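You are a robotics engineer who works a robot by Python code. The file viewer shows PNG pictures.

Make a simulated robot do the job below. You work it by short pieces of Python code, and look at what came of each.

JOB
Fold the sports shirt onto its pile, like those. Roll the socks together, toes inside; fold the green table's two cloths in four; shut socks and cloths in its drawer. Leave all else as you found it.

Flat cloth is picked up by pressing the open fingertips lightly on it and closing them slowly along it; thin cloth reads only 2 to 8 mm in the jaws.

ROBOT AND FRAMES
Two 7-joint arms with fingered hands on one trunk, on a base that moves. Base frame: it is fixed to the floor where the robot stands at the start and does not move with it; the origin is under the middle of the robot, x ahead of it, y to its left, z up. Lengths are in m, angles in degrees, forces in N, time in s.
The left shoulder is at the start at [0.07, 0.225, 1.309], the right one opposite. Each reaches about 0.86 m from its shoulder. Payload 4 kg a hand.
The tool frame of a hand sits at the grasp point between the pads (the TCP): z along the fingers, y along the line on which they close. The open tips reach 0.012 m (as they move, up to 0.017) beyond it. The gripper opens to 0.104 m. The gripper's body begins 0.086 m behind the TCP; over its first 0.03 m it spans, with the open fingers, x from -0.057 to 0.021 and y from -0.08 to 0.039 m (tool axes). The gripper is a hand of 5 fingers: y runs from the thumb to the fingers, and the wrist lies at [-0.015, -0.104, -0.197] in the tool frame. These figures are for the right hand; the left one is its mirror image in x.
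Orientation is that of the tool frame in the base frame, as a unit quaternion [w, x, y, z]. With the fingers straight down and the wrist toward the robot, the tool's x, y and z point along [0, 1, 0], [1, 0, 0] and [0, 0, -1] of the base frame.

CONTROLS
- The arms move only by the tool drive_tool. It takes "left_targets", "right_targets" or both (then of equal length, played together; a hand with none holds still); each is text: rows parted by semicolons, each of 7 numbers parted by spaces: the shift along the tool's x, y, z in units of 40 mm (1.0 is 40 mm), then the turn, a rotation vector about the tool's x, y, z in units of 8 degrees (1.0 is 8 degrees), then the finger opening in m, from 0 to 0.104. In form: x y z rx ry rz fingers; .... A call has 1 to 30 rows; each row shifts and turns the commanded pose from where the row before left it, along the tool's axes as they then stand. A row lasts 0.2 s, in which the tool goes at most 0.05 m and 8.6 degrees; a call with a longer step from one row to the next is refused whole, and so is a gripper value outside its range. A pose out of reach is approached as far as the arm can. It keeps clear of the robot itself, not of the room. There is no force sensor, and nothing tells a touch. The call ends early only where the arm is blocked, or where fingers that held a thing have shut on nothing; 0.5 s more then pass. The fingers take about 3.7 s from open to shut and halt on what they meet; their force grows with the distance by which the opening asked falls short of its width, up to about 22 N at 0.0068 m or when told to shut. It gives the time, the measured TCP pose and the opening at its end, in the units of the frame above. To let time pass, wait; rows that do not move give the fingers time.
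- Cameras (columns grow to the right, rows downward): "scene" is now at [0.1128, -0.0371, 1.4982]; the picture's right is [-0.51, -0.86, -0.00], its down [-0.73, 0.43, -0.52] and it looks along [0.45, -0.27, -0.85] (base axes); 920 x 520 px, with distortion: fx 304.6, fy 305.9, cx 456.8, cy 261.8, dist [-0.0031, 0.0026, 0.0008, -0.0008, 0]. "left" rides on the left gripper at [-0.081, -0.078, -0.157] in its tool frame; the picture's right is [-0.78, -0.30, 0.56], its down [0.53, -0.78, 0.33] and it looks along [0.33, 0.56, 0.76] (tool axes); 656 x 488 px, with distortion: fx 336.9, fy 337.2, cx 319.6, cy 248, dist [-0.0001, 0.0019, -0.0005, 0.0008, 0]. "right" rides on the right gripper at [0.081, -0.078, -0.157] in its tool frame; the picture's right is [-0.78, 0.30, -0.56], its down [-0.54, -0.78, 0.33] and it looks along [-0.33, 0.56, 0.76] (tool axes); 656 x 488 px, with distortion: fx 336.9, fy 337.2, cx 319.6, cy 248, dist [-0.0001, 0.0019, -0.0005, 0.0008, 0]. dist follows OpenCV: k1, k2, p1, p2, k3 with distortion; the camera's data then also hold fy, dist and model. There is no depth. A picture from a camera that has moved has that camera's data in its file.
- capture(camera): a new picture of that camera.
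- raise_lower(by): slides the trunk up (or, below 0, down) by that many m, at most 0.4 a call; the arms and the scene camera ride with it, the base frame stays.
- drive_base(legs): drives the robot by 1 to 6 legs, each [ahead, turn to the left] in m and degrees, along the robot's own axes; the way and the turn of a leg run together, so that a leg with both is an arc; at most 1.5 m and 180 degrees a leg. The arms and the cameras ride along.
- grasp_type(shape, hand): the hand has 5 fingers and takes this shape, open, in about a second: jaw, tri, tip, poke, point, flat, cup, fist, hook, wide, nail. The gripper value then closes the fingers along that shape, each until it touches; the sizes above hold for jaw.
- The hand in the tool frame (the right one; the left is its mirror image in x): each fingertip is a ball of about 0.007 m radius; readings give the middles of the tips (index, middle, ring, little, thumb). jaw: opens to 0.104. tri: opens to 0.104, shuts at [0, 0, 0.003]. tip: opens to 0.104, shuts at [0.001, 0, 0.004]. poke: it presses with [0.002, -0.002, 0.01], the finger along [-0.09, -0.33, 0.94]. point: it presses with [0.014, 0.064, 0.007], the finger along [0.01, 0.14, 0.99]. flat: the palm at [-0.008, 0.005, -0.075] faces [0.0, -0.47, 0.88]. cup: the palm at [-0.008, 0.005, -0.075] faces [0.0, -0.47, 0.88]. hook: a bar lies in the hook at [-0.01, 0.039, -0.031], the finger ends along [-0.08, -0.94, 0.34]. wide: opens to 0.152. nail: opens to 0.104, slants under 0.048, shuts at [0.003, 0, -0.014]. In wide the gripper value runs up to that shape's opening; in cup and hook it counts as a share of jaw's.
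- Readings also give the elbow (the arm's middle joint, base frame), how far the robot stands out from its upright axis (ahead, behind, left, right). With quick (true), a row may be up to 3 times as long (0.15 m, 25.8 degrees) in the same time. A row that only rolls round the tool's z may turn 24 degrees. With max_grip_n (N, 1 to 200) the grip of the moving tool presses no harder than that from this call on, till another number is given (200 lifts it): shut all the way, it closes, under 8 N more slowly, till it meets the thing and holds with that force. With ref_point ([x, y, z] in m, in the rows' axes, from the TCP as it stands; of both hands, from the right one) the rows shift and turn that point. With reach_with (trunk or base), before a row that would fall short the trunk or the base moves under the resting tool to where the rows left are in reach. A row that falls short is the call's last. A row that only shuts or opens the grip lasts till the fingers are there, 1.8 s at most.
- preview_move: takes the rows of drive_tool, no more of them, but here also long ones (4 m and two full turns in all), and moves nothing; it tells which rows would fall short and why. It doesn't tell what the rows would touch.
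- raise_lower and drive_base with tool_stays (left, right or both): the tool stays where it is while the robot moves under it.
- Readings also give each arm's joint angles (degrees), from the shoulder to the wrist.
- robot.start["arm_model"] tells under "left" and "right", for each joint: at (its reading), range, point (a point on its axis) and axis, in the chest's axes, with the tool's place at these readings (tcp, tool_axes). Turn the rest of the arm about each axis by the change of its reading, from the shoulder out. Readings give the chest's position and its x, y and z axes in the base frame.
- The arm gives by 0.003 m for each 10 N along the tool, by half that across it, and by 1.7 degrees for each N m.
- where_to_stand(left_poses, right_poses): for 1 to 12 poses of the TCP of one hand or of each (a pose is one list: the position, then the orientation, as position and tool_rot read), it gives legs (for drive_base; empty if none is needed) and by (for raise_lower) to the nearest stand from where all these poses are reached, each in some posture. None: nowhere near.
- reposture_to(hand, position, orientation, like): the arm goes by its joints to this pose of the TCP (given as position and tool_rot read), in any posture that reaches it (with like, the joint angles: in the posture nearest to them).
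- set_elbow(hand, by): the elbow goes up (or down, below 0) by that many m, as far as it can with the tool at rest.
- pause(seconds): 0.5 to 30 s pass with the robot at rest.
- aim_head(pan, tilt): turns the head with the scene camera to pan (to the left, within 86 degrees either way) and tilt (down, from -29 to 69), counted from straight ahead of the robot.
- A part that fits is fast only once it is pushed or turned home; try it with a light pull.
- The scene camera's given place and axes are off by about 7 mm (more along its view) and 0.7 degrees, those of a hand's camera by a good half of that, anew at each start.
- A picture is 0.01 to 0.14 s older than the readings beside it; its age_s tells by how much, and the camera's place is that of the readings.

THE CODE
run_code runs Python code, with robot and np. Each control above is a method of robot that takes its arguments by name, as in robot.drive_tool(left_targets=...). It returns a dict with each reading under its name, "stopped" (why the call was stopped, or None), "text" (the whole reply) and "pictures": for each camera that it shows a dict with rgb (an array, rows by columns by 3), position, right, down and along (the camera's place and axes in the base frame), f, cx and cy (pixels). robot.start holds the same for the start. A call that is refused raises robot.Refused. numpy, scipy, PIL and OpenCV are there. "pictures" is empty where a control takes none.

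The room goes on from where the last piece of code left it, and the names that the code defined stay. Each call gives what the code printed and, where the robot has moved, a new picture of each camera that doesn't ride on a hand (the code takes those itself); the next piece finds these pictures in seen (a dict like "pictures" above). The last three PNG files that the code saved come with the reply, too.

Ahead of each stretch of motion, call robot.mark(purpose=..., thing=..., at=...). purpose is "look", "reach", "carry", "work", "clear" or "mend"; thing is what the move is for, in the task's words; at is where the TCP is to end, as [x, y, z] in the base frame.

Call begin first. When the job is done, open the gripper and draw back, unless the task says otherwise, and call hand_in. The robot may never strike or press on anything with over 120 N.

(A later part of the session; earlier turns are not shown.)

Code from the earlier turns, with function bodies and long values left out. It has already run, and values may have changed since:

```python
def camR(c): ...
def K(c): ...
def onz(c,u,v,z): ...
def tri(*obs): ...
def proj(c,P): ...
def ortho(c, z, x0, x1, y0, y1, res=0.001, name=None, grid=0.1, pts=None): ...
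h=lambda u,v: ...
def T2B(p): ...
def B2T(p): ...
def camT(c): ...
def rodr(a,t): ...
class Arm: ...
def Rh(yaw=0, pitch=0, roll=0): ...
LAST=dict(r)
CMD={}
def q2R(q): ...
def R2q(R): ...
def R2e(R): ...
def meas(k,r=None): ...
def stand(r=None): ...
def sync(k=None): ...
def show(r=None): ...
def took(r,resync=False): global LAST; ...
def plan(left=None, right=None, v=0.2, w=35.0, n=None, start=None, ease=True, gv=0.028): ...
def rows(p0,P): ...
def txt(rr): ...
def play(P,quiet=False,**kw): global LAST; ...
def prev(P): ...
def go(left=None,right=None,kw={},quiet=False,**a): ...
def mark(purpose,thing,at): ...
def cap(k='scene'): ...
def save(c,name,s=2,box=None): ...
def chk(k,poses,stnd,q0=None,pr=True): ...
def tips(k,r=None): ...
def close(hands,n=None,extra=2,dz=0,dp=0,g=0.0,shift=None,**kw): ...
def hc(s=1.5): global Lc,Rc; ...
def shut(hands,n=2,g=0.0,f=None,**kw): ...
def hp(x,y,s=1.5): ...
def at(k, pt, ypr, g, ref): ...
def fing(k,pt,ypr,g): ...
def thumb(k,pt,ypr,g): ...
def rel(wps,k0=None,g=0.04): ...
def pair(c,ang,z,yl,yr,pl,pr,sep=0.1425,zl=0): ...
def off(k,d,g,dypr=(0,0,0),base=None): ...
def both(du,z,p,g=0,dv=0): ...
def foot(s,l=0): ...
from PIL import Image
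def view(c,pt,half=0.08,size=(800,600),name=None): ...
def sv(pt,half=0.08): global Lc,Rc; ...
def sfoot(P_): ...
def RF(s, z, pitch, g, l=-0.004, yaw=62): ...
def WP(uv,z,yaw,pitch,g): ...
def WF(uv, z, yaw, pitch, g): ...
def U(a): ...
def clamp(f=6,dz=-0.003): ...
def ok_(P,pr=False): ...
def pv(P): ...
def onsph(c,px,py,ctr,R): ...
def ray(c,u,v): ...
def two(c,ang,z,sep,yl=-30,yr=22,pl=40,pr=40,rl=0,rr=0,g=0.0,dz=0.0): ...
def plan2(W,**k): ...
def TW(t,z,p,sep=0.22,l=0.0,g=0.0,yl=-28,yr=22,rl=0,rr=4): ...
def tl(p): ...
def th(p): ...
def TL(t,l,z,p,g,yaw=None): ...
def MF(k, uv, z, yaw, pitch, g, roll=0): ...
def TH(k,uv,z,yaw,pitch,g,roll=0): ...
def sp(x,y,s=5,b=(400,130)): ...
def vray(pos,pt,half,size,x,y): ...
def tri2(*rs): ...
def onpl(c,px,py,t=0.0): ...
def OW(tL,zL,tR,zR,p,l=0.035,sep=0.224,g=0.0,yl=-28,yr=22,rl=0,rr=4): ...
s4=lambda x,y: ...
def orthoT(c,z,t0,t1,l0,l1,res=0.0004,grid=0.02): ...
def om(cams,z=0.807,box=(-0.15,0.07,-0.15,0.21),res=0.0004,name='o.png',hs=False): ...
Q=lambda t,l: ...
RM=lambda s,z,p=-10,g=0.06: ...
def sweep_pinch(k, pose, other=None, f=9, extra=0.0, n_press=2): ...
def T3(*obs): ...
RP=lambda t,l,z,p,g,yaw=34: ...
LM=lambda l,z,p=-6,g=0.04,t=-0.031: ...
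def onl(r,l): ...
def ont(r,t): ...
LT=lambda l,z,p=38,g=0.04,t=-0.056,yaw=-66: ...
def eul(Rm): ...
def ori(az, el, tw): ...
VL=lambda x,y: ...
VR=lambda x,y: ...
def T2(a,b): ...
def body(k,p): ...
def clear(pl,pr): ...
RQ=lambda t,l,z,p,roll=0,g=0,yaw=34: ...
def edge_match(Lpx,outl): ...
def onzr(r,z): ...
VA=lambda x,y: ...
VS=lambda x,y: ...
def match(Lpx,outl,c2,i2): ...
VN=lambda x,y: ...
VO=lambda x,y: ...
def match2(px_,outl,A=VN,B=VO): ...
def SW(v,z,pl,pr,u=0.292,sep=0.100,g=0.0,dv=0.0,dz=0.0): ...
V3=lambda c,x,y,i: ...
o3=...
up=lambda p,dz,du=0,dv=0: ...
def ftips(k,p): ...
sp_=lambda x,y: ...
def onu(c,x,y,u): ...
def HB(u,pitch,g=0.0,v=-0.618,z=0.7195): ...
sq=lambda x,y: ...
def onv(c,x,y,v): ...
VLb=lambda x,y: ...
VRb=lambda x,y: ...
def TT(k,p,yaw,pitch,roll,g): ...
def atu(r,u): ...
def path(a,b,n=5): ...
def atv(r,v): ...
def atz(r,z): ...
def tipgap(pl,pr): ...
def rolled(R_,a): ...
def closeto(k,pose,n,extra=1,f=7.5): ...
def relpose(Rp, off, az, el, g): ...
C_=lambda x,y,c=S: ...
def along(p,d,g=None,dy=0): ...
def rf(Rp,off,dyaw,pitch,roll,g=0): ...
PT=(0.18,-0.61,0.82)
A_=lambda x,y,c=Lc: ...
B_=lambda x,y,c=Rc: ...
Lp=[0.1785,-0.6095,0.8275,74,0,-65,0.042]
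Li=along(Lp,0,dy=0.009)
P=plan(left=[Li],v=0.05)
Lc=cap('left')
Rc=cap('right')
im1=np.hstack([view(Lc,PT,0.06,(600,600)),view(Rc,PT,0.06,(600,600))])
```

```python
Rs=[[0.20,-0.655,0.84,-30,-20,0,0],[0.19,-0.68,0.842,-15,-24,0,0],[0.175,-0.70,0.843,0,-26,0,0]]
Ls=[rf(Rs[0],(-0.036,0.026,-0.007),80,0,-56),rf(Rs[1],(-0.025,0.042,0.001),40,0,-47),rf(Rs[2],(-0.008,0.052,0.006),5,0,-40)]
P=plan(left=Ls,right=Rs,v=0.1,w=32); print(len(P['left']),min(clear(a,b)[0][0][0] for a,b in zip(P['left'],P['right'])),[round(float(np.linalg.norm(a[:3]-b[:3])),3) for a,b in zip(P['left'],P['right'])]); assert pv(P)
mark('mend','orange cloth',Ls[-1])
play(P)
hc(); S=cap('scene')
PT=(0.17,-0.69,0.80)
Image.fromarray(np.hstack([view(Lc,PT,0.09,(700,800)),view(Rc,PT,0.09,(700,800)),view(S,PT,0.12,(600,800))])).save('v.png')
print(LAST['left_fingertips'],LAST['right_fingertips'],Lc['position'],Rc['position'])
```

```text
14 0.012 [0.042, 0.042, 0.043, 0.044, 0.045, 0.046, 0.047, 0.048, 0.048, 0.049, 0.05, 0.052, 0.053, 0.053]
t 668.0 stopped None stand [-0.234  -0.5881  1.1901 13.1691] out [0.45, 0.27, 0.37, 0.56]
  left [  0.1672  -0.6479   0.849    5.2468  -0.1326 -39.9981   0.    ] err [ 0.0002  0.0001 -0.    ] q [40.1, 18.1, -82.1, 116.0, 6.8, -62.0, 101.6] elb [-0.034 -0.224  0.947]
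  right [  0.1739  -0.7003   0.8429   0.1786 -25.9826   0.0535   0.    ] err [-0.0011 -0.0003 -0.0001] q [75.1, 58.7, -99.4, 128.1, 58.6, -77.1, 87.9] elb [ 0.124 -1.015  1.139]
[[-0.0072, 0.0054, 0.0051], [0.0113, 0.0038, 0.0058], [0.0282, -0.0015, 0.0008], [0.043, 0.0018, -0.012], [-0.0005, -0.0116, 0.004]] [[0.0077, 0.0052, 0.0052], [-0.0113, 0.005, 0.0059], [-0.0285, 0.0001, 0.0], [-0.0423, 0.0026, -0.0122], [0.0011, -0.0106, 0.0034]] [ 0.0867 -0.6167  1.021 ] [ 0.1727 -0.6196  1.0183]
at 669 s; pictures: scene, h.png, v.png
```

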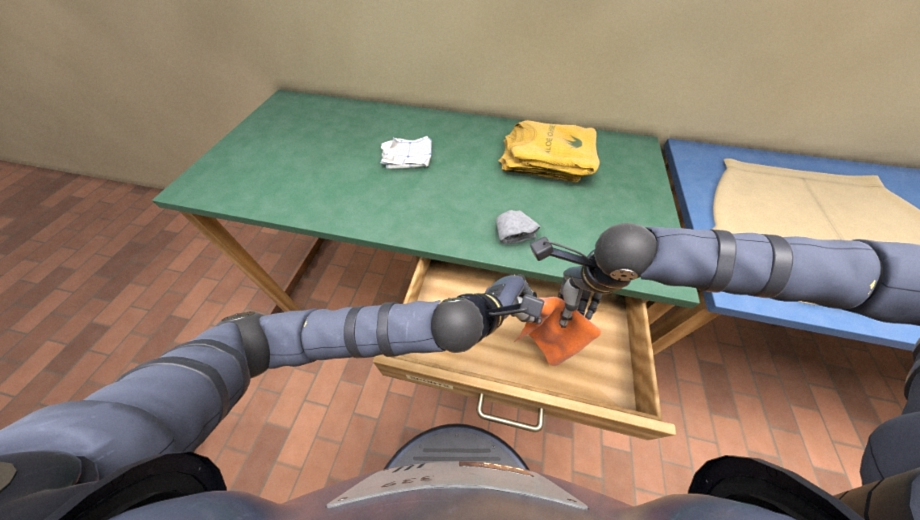

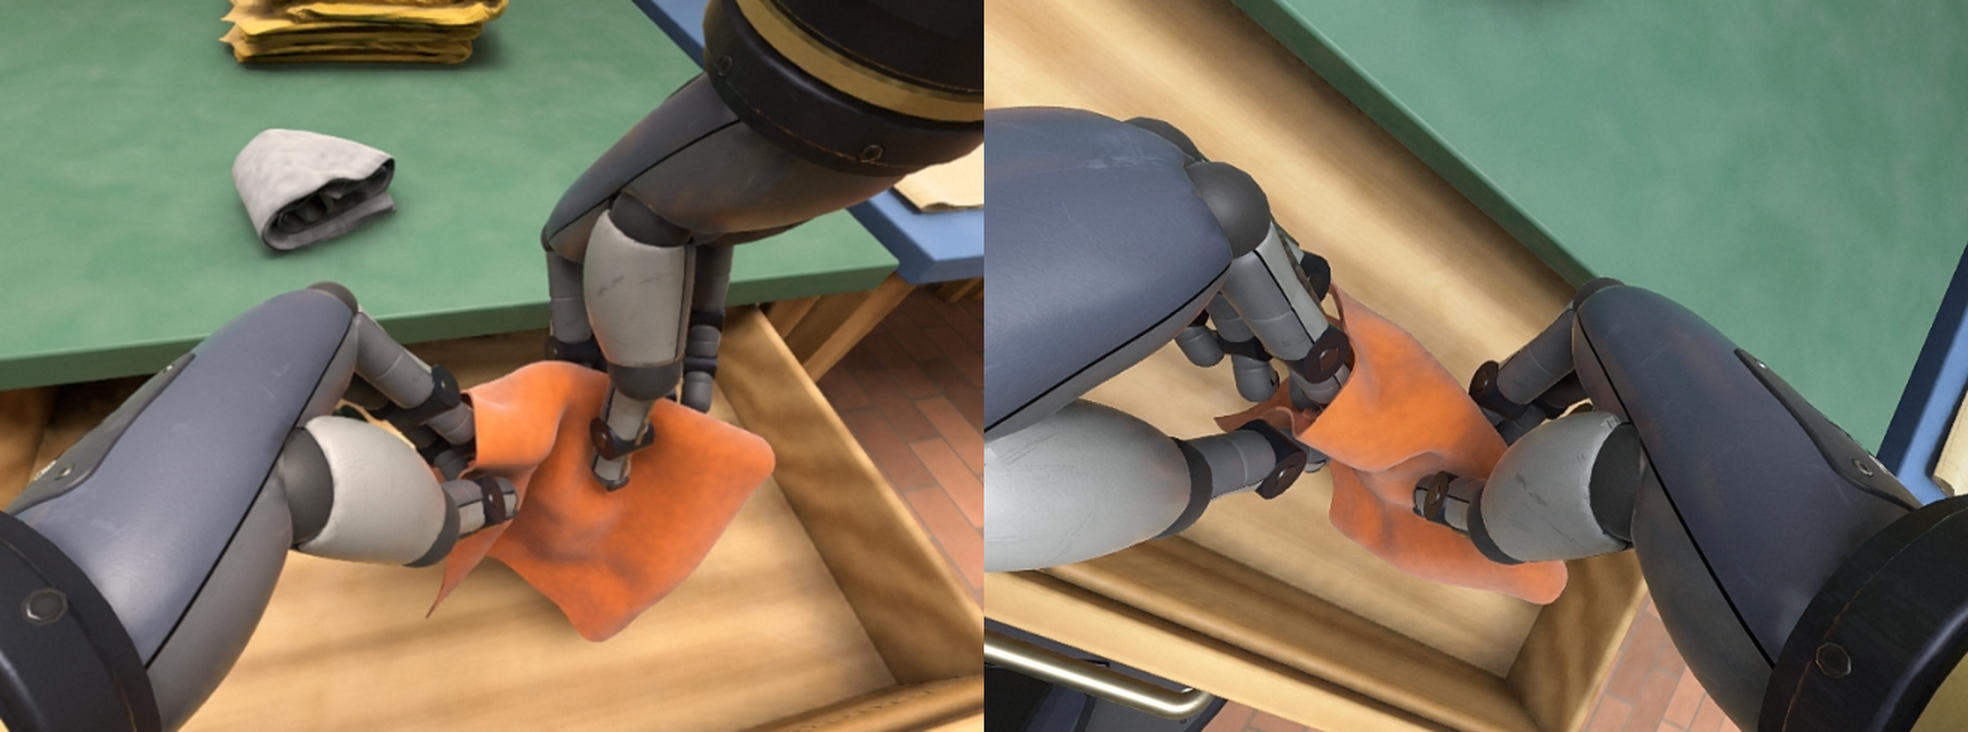

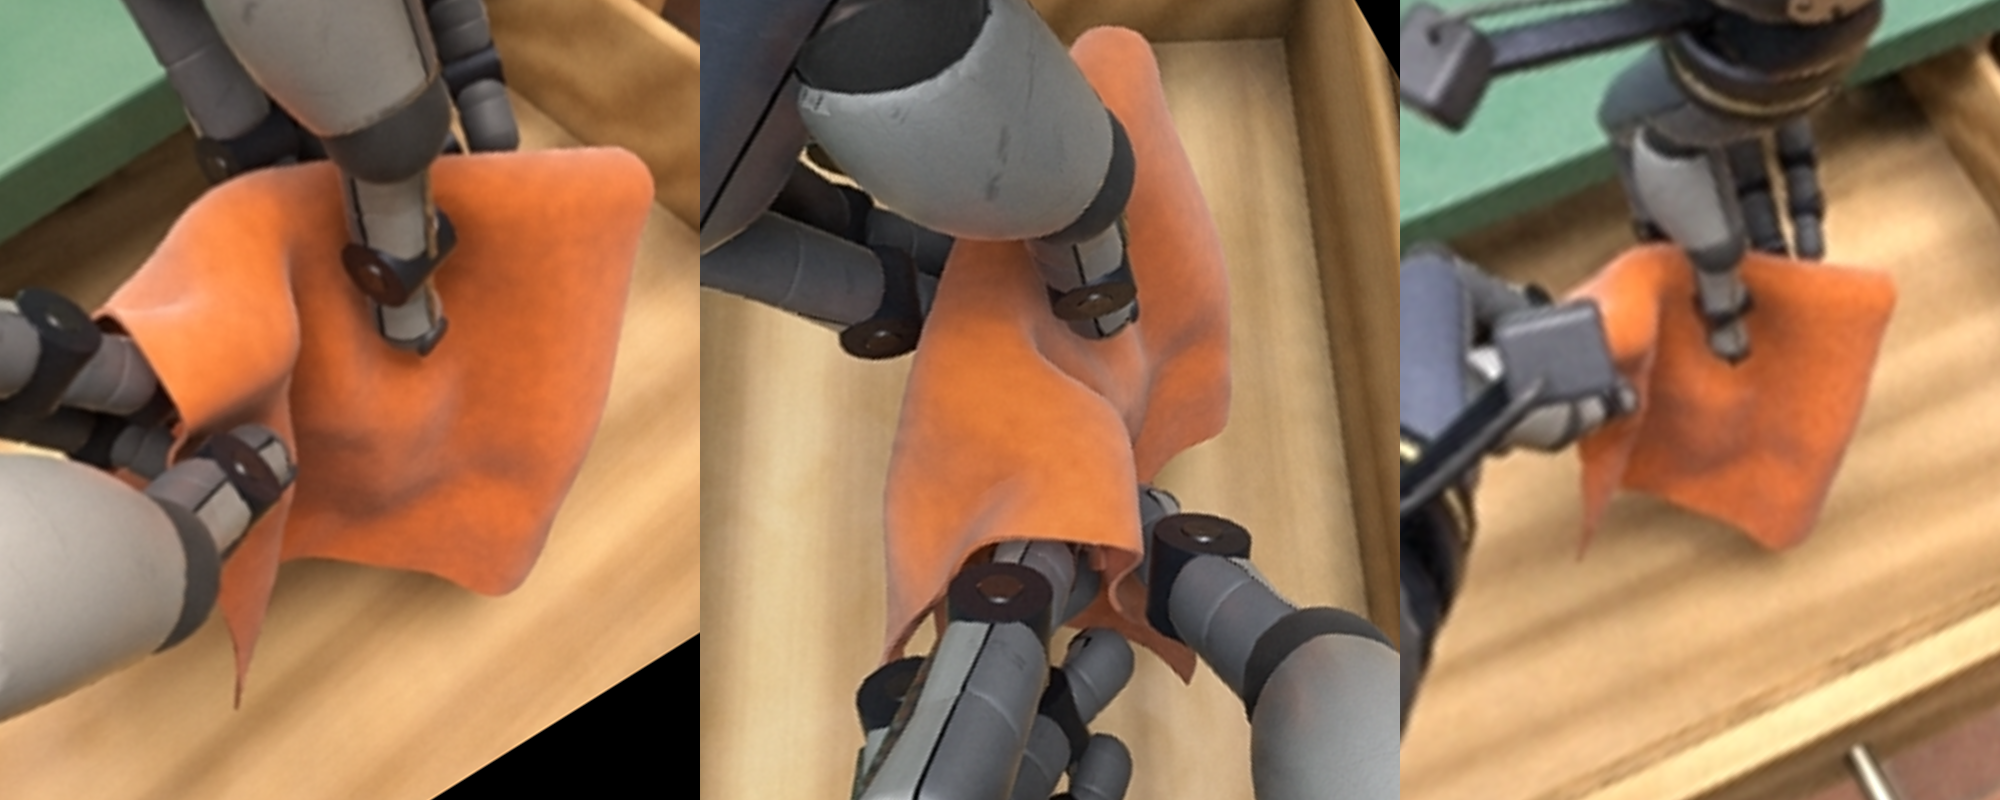

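```python
A_=lambda x,y,c=Lc:vray(c['position'],PT,0.09,(700,800),x,y)
B_=lambda x,y,c=Rc:vray(c['position'],PT,0.09,(700,800),x-700,y)
C_=lambda x,y,c=S:vray(c['position'],PT,0.12,(600,800),x-1400,y)
print('L1 corner',tri2(A_(237,705),B_(1188,683),C_(1580,560)))
print('crease bottom',tri2(A_(505,593),B_(1228,430),C_(1782,548)))
print('folded corner',tri2(A_(645,165),B_(1120,32),C_(1893,280)))
print('spine end',tri2(A_(182,425),B_(1140,555)))
print('L4 edge',tri2(A_(100,320),B_(965,560)))
print('V bottom',tri2(A_(285,560),C_(1625,487)))
print('L4 corner ray',[atz(B_(885,665),z).tolist() for z in (0.80,0.77,0.74)])
print(tips('left'),tips('right'))
```

```text
L1 corner (array([ 0.136 , -0.621 ,  0.7754]), [0.0016, 0.0018, 0.0012])
crease bottom (array([ 0.1142, -0.6979,  0.7527]), [0.0014, 0.0043, 0.0042])
folded corner (array([ 0.1532, -0.761 ,  0.8549]), [0.0033, 0.0031, 0.0062])
spine end (array([ 0.1573, -0.6402,  0.8739]), [0.0008, 0.0008])
L4 edge (array([ 0.1858, -0.6416,  0.8706]), [0.0015, 0.0015])
V bottom (array([ 0.1491, -0.6493,  0.797 ]), [0.0015, 0.0015])
L4 corner ray [[0.2111, -0.6262, 0.8], [0.2164, -0.6271, 0.77], [0.2217, -0.628, 0.74]]
[[ 0.1734 -0.6562  0.8497]
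 [ 0.1705 -0.6427  0.8373]
 [ 0.1638 -0.6271  0.8303]
 [ 0.1652 -0.6073  0.8305]
 [ 0.1559 -0.6519  0.8463]] [[ 0.1763 -0.6925  0.836 ]
 [ 0.1758 -0.7115  0.8354]
 [ 0.1741 -0.7288  0.8428]
 [ 0.1817 -0.7425  0.8527]
 [ 0.1629 -0.6992  0.8445]]
at 669 s; pictures: none, as the robot has not moved
```

```python
def pairO(u,z,pr=-26,pl=-4,v=-0.688,l=0.058,dz=0.013,df=-0.002,g=0):
    Rq=[u,v,z,0,pr,0,g]; return rf(Rq,(df,l,dz),3,pl,-42,g),Rq
Wa=[pairO(0.150,0.825,v=-0.694),pairO(0.132,0.800)]
Wb=[pairO(0.148,0.770),pairO(0.172,0.738,-27,-5,dz=0.012),pairO(0.192,0.716,-27,-6,dz=0.011),pairO(0.203,0.707,-27,-6,dz=0.010)]
for w in Wa+Wb: print(clear(*w)[0],max((v[0][0]+v[1]).round(3) for n,v in body('right',w[1]).items() if 0.75<v[0][2]<0.84) if w[1][2]<0.8 else '')
print(pv(plan2(Wa+Wb,v=0.08)))
mark('carry','orange cloth',Wb[-1][1])
play(plan2(Wa,v=0.07))
hc(); S=cap('scene')
PT=(0.13,-0.68,0.76)
Image.fromarray(np.hstack([view(Lc,PT,0.09,(700,800)),view(Rc,PT,0.09,(700,800)),view(S,PT,0.12,(600,800))])).save('v.png')
print(LAST['left_fingertips'],LAST['right_fingertips'])
```

```text
[(np.float64(0.017), 'cam', 'cam'), (np.float64(0.034), 'idx', 'idx')] 
[(np.float64(0.017), 'cam', 'cam'), (np.float64(0.034), 'idx', 'idx')] 
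[(np.float64(0.017), 'cam', 'cam'), (np.float64(0.034), 'idx', 'idx')] 0.222
[(np.float64(0.017), 'cam', 'cam'), (np.float64(0.033), 'idx', 'idx')] 0.247
[(np.float64(0.014), 'cam', 'cam'), (np.float64(0.033), 'idx', 'idx')] 0.267
[(np.float64(0.014), 'cam', 'cam'), (np.float64(0.032), 'idx', 'idx')] 0.278
True
t 671.0 stopped None stand [-0.2341 -0.588   1.1898 13.1641] out [0.41, 0.27, 0.4, 0.55]
  left [  0.1305  -0.6302   0.8124   3.0967  -4.0829 -42.0755   0.    ] err [ 0.0005 -0.0002 -0.0006] q [34.9, 24.2, -83.2, 117.5, 6.6, -54.9, 101.4] elb [-0.07  -0.198  0.938]
  right [  0.131   -0.6881   0.7997   0.0275 -26.0551   0.1124   0.    ] err [-0.001  -0.0001 -0.0003] q [68.9, 55.1, -104.0, 130.7, 48.2, -76.3, 97.1] elb [ 0.129 -1.     1.112]
[[-0.0072, 0.0054, 0.0051], [0.0113, 0.0038, 0.0058], [0.0282, -0.0015, 0.0008], [0.043, 0.0018, -0.012], [-0.0005, -0.0116, 0.004]] [[0.0077, 0.0052, 0.0052], [-0.0113, 0.005, 0.0059], [-0.0285, 0.0001, 0.0], [-0.0423, 0.0026, -0.0122], [0.0006, -0.01, 0.0039]]
at 672 s; pictures: scene, h.png, v.png
```

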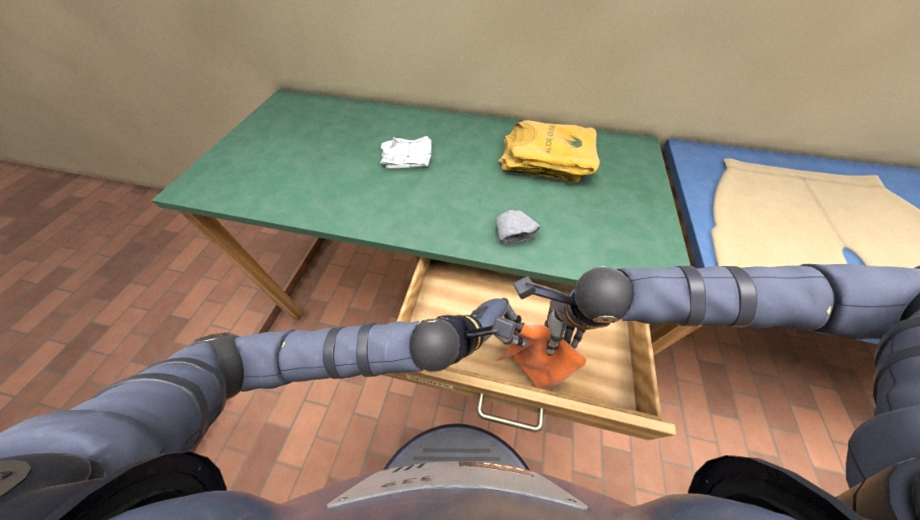

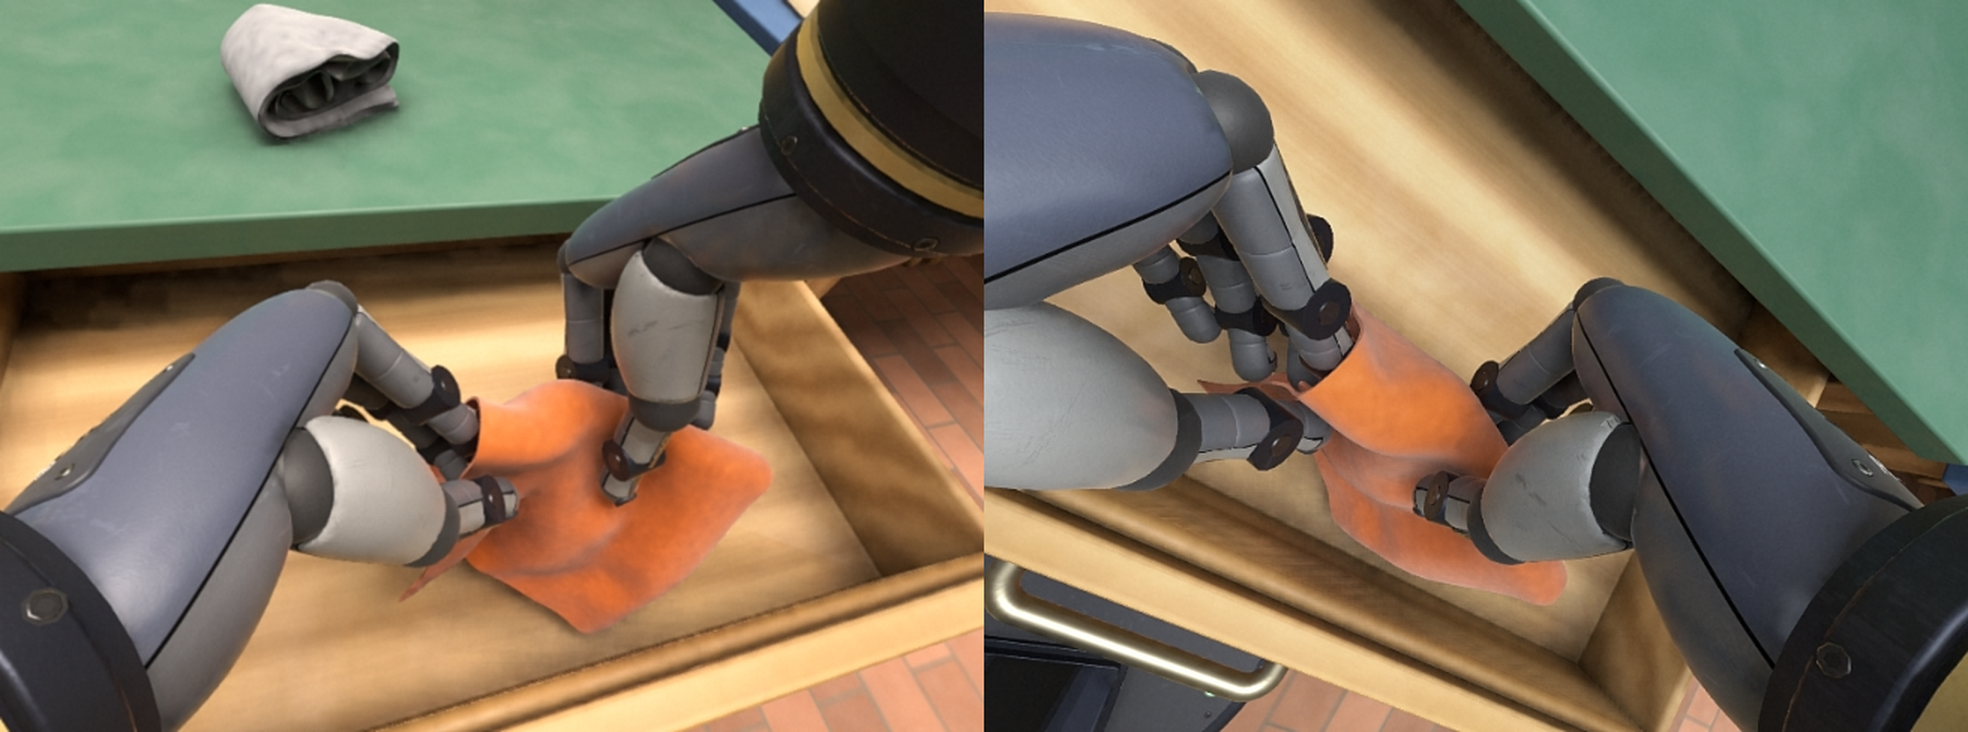

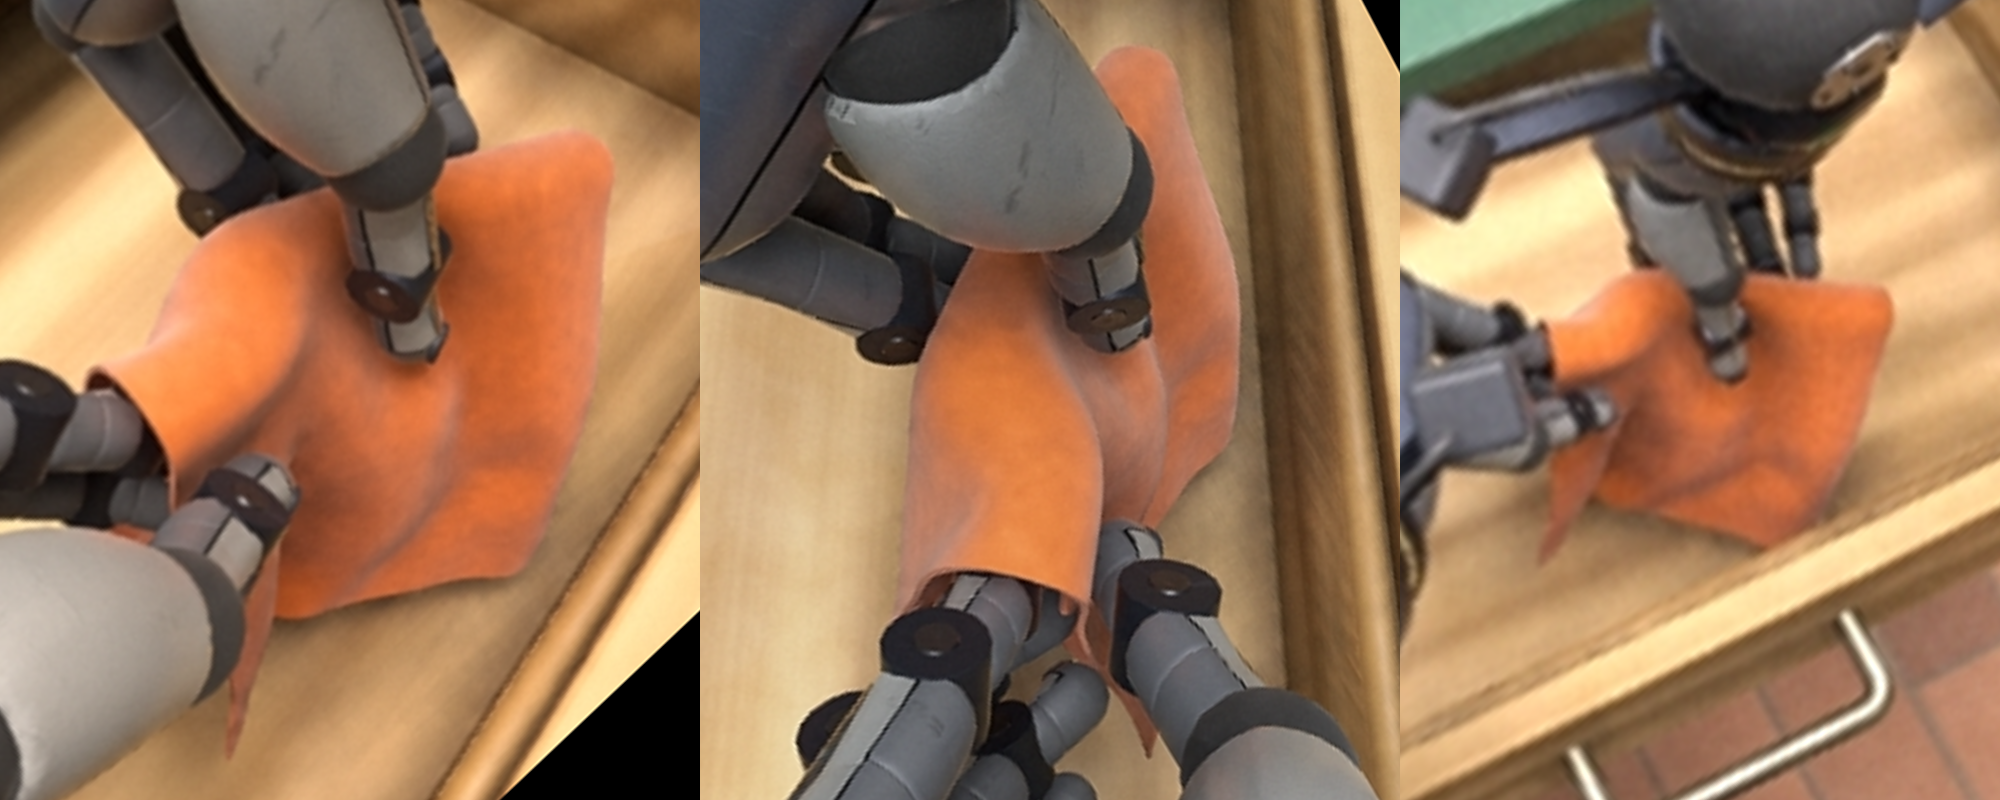

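```python
play(plan2(Wb,v=0.06))
hc(); S=cap('scene')
PT=(0.17,-0.69,0.70)
Image.fromarray(np.hstack([view(Lc,PT,0.10,(700,800)),view(Rc,PT,0.10,(700,800)),view(S,PT,0.13,(600,800))])).save('v.png')
print(LAST['left_fingertips'],LAST['right_fingertips'])
```

```text
t 674.8 stopped None stand [-0.2341 -0.5882  1.1894 13.1641] out [0.48, 0.27, 0.37, 0.53]
  left [  0.2009  -0.63     0.7167   3.0653  -6.0133 -42.125    0.    ] err [-0.0001 -0.     -0.0003] q [37.3, 17.8, -85.5, 90.7, 11.5, -35.1, 98.9] elb [-0.046 -0.229  0.936]
  right [  0.202   -0.6884   0.7069  -0.0081 -26.7599  -0.1354   0.    ] err [-0.001  -0.0004 -0.0001] q [63.5, 47.9, -105.7, 106.5, 48.5, -62.1, 86.9] elb [ 0.141 -0.97   1.08 ]
[[-0.0072, 0.0054, 0.0051], [0.0113, 0.0038, 0.0058], [0.0282, -0.0015, 0.0008], [0.043, 0.0018, -0.012], [-0.0005, -0.0116, 0.004]] [[0.0077, 0.0052, 0.0052], [-0.0113, 0.005, 0.0059], [-0.0285, 0.0001, 0.0], [-0.0423, 0.0026, -0.0122], [0.0006, -0.01, 0.0039]]
at 676 s; pictures: scene, h.png, v.png
```

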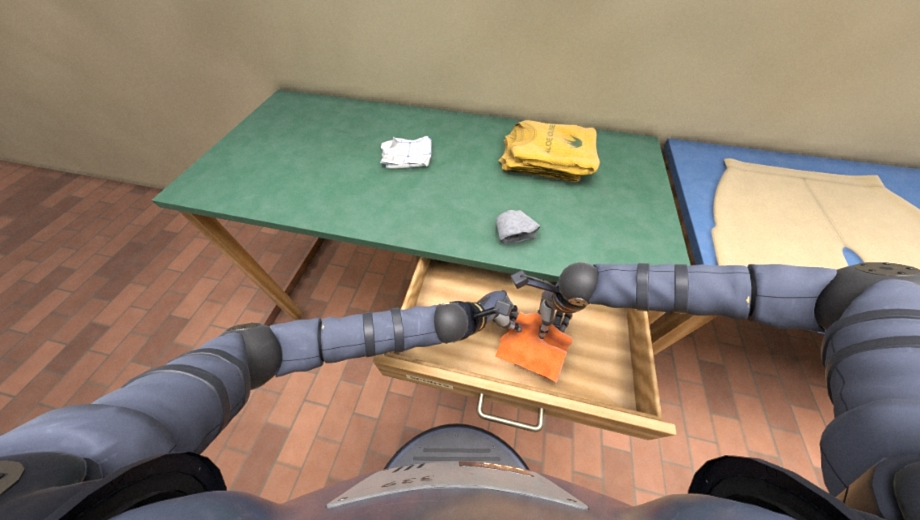

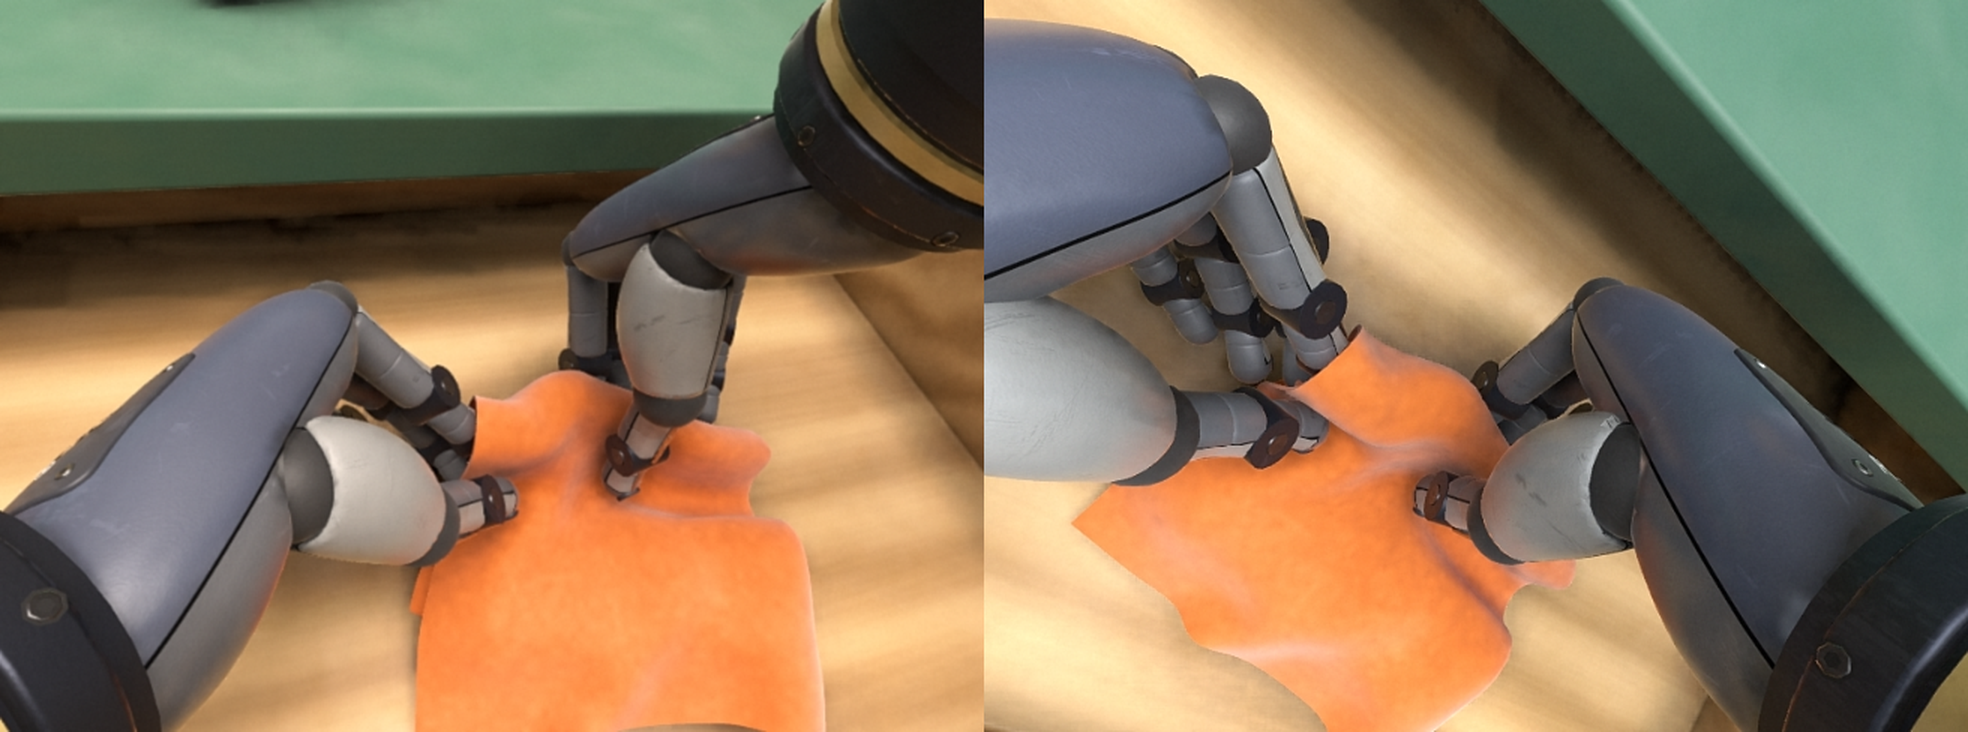

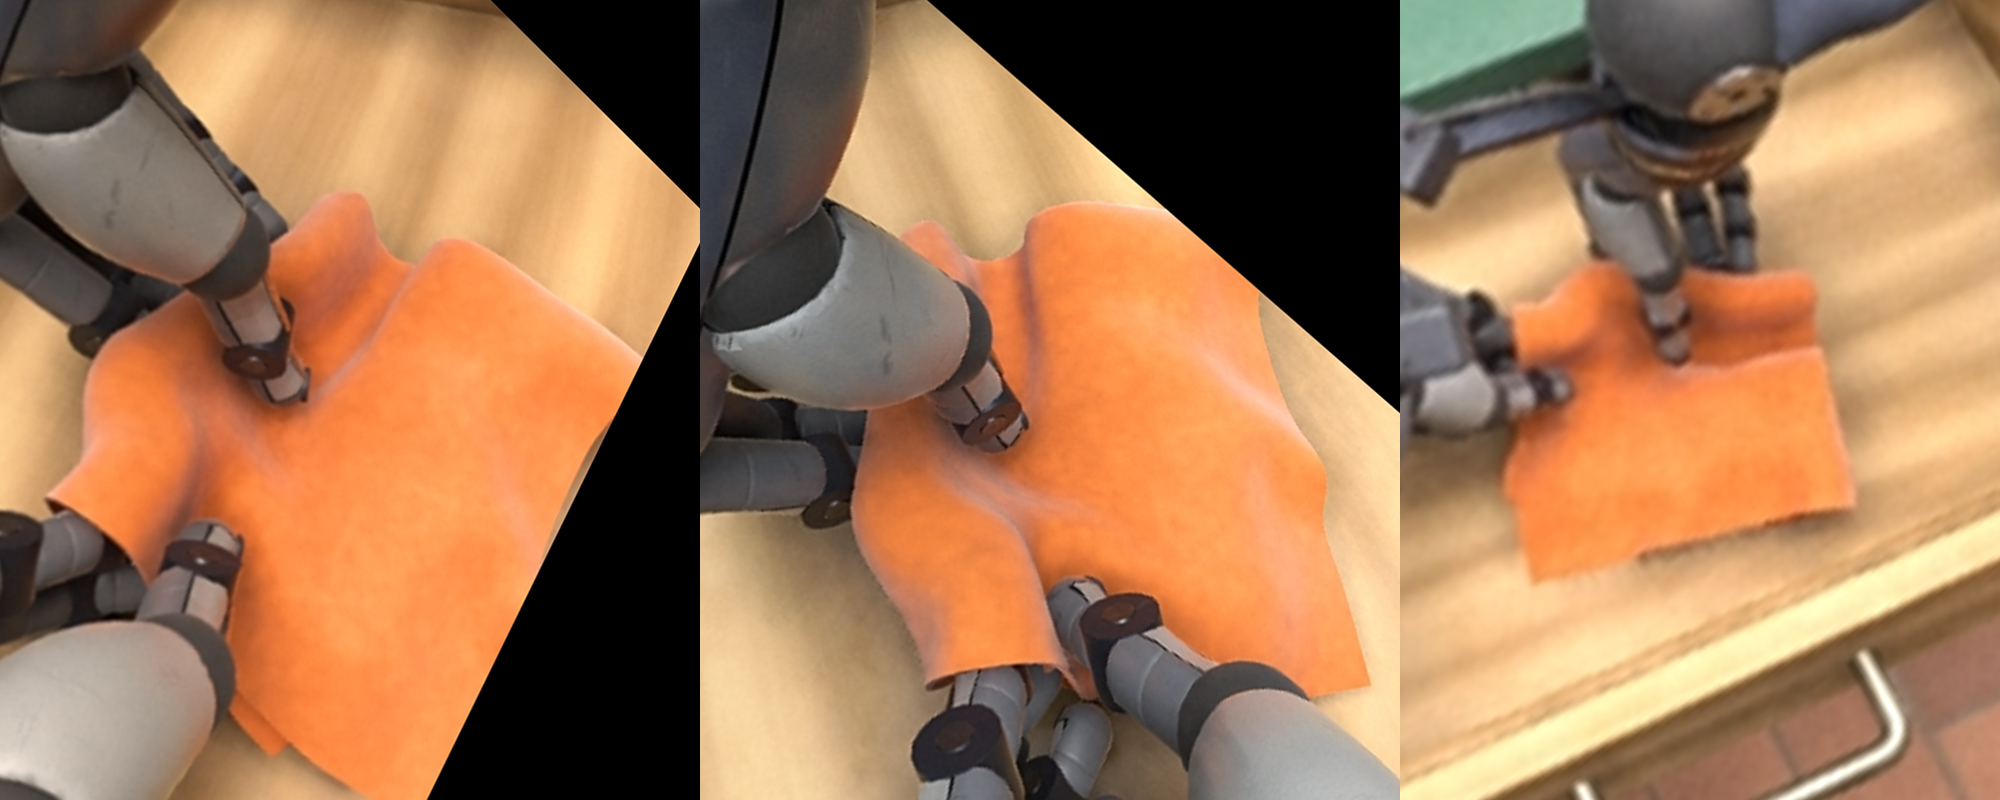

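```python
L0=CMD['left']
Wl=[[0.204,-0.629,0.7165,3,-6,-42,0.016],[0.210,-0.607,0.718,3,-4,-42,0.020],[0.210,-0.580,0.728,0,0,-38,0.024],[0.185,-0.555,0.775,-8,4,-25,0.035]]
P=plan(left=Wl,v=0.06,w=30); assert pv(P)
mark('clear','orange cloth',Wl[-1])
play(P)
hc(); S=cap('scene')
Image.fromarray(np.hstack([view(Lc,PT,0.10,(700,800)),view(Rc,PT,0.10,(700,800)),view(S,PT,0.13,(600,800))])).save('v.png')
```

```text
t 680.3 stopped None stand [-0.2339 -0.5881  1.1899 13.1641] out [0.48, 0.27, 0.43, 0.53]
  left [  0.1847  -0.5547   0.7744  -7.8447   3.8493 -25.0806   0.0356] err [-0.0003  0.0003 -0.0006] q [49.6, 29.7, -92.6, 109.8, 13.0, -46.5, 87.7] elb [-0.031 -0.16   0.997]
  right [  0.2026  -0.6886   0.7068  -0.0081 -26.7599  -0.1354   0.    ] err [-0.0004 -0.0006 -0.0002] q [63.5, 47.9, -105.7, 106.3, 48.5, -62.0, 86.8] elb [ 0.141 -0.97   1.08 ]
at 681 s; pictures: scene, h.png, v.png
```

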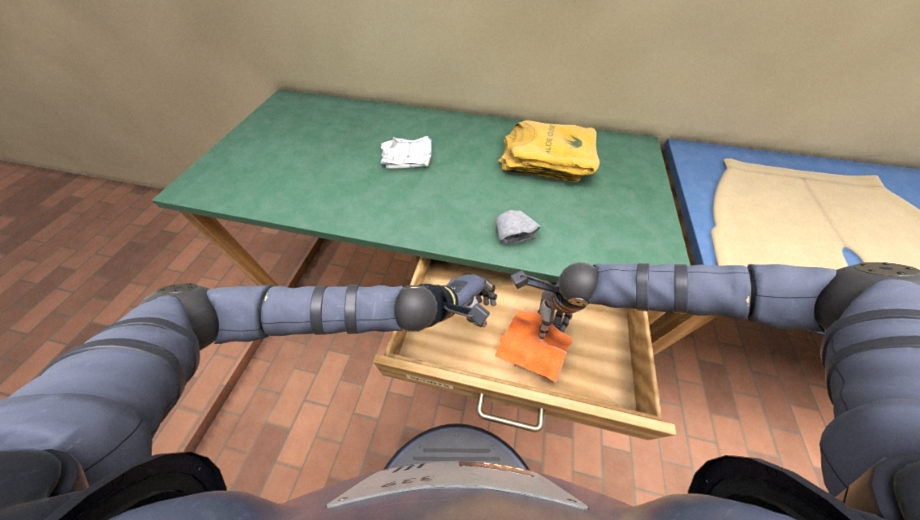

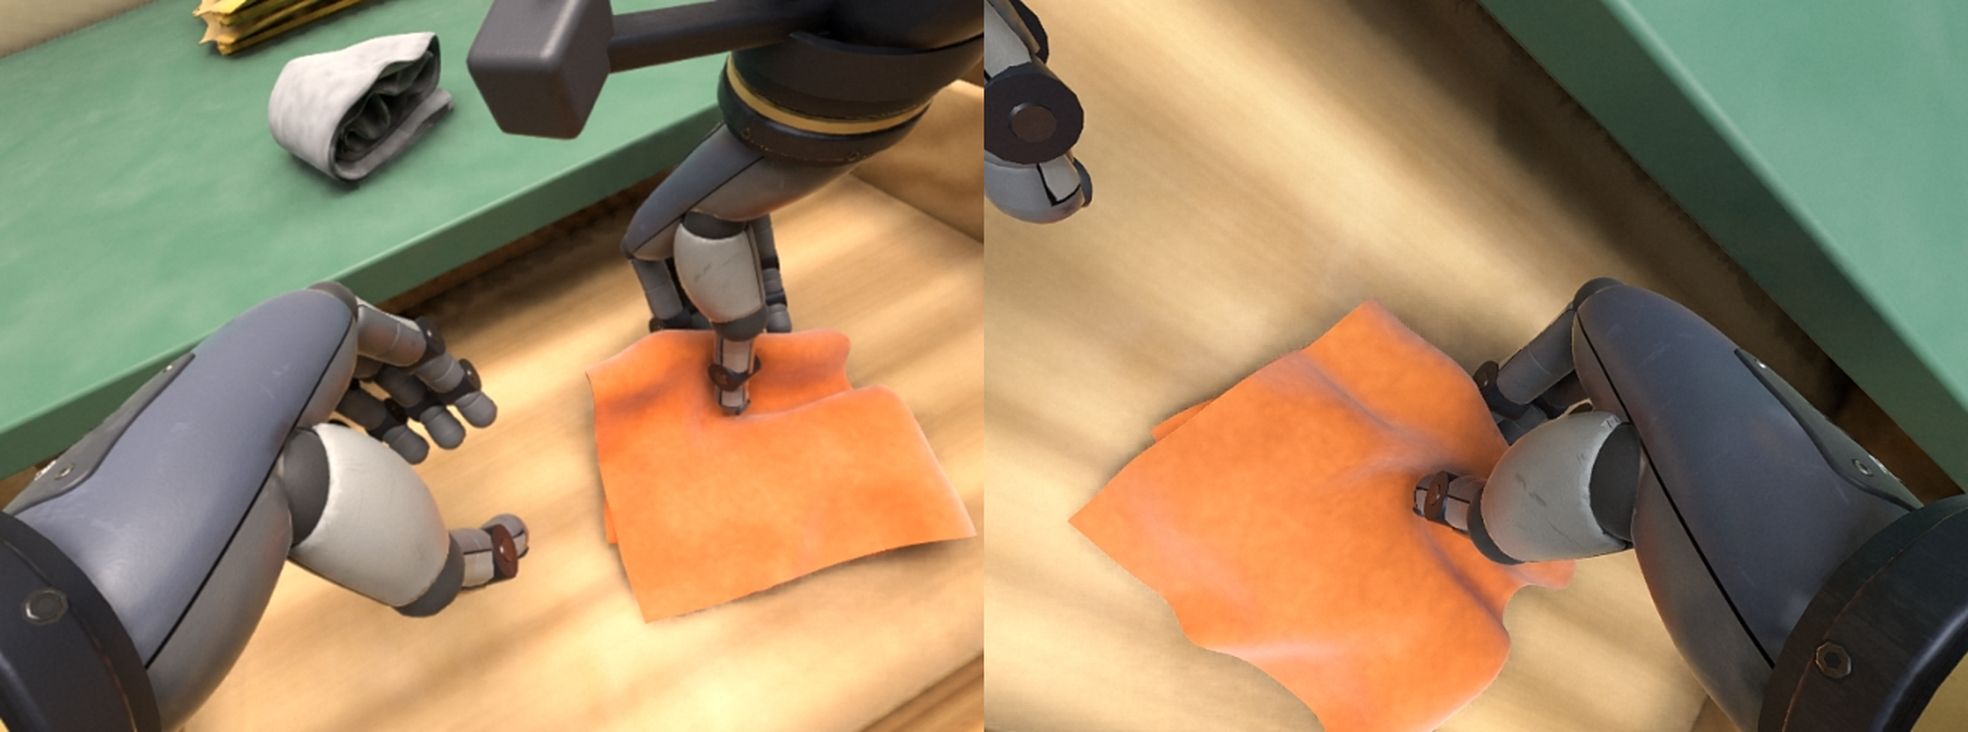

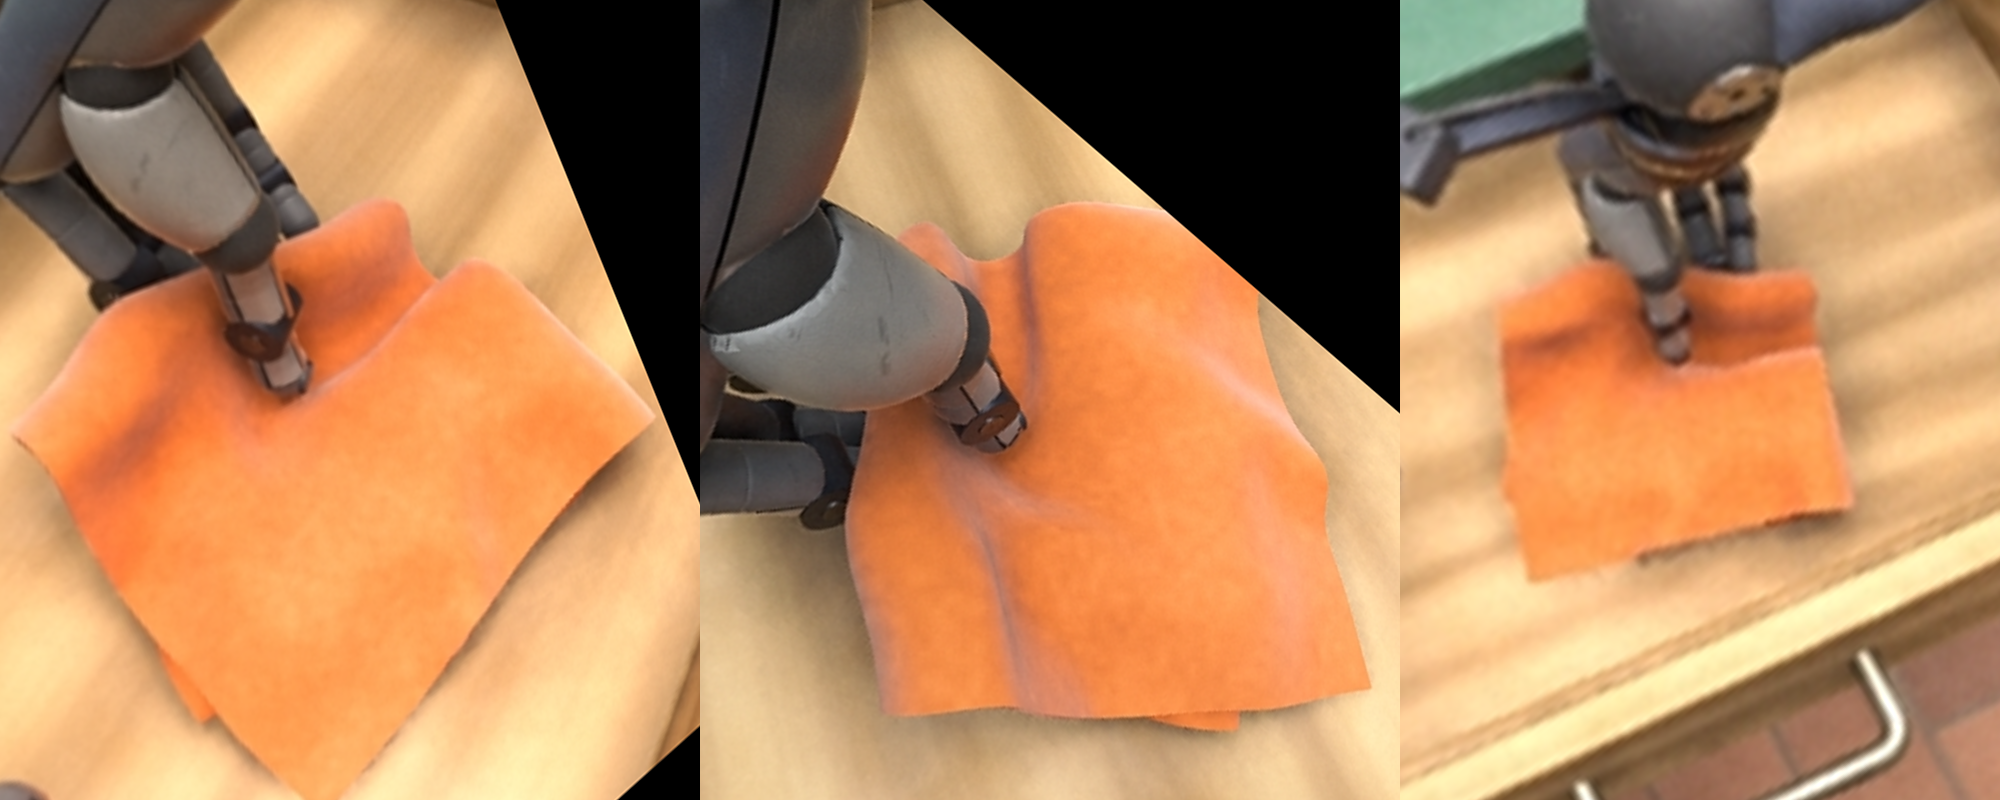

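```python
Wr=[[0.207,-0.688,0.7085,0,-25,0,0.022],[0.226,-0.690,0.713,0,-10,0,0.026],[0.242,-0.692,0.717,0,10,2,0.026],[0.232,-0.70,0.755,0,15,4,0.03],[0.20,-0.74,0.80,5,10,10,0.04]]
for w in Wr: print(max((v[0][0]+v[1]).round(3) for n,v in body('right',w).items() if 0.745<v[0][2]<0.84),clear(CMD['left'],w)[0][0])
P=plan(right=Wr,v=0.08,w=35); assert pv(P)
play(P)
hc(); S=cap('scene')
o3(0.692,(0.06,0.30,-0.82,-0.58),cams=(Lc,S,Rc))
```

```text
0.28 (np.float64(0.04), 'mcp', 'cam')
0.284 (np.float64(0.047), 'mcp', 'cam')
0.284 (np.float64(0.052), 'thenar', 'cam')
0.271 (np.float64(0.043), 'cam', 'cam')
0.238 (np.float64(0.092), 'cam', 'cam')
t 688.0 stopped None stand [-0.2341 -0.5882  1.1894 13.1691] out [0.48, 0.27, 0.43, 0.6]
  left [  0.1848  -0.5551   0.7748  -7.8254   3.9222 -25.1656   0.0356] err [-0.0002 -0.0001 -0.0002] q [49.7, 29.7, -92.6, 109.8, 13.2, -46.5, 87.7] elb [-0.031 -0.16   0.997]
  right [ 0.1984 -0.7401  0.8002  5.2298 10.074   9.746   0.0398] err [-0.0016 -0.0001  0.0002] q [57.0, 72.9, -110.3, 134.6, -12.2, -60.5, 113.0] elb [ 0.046 -1.072  1.121]
at 688 s; pictures: scene, h.png, o.png
```

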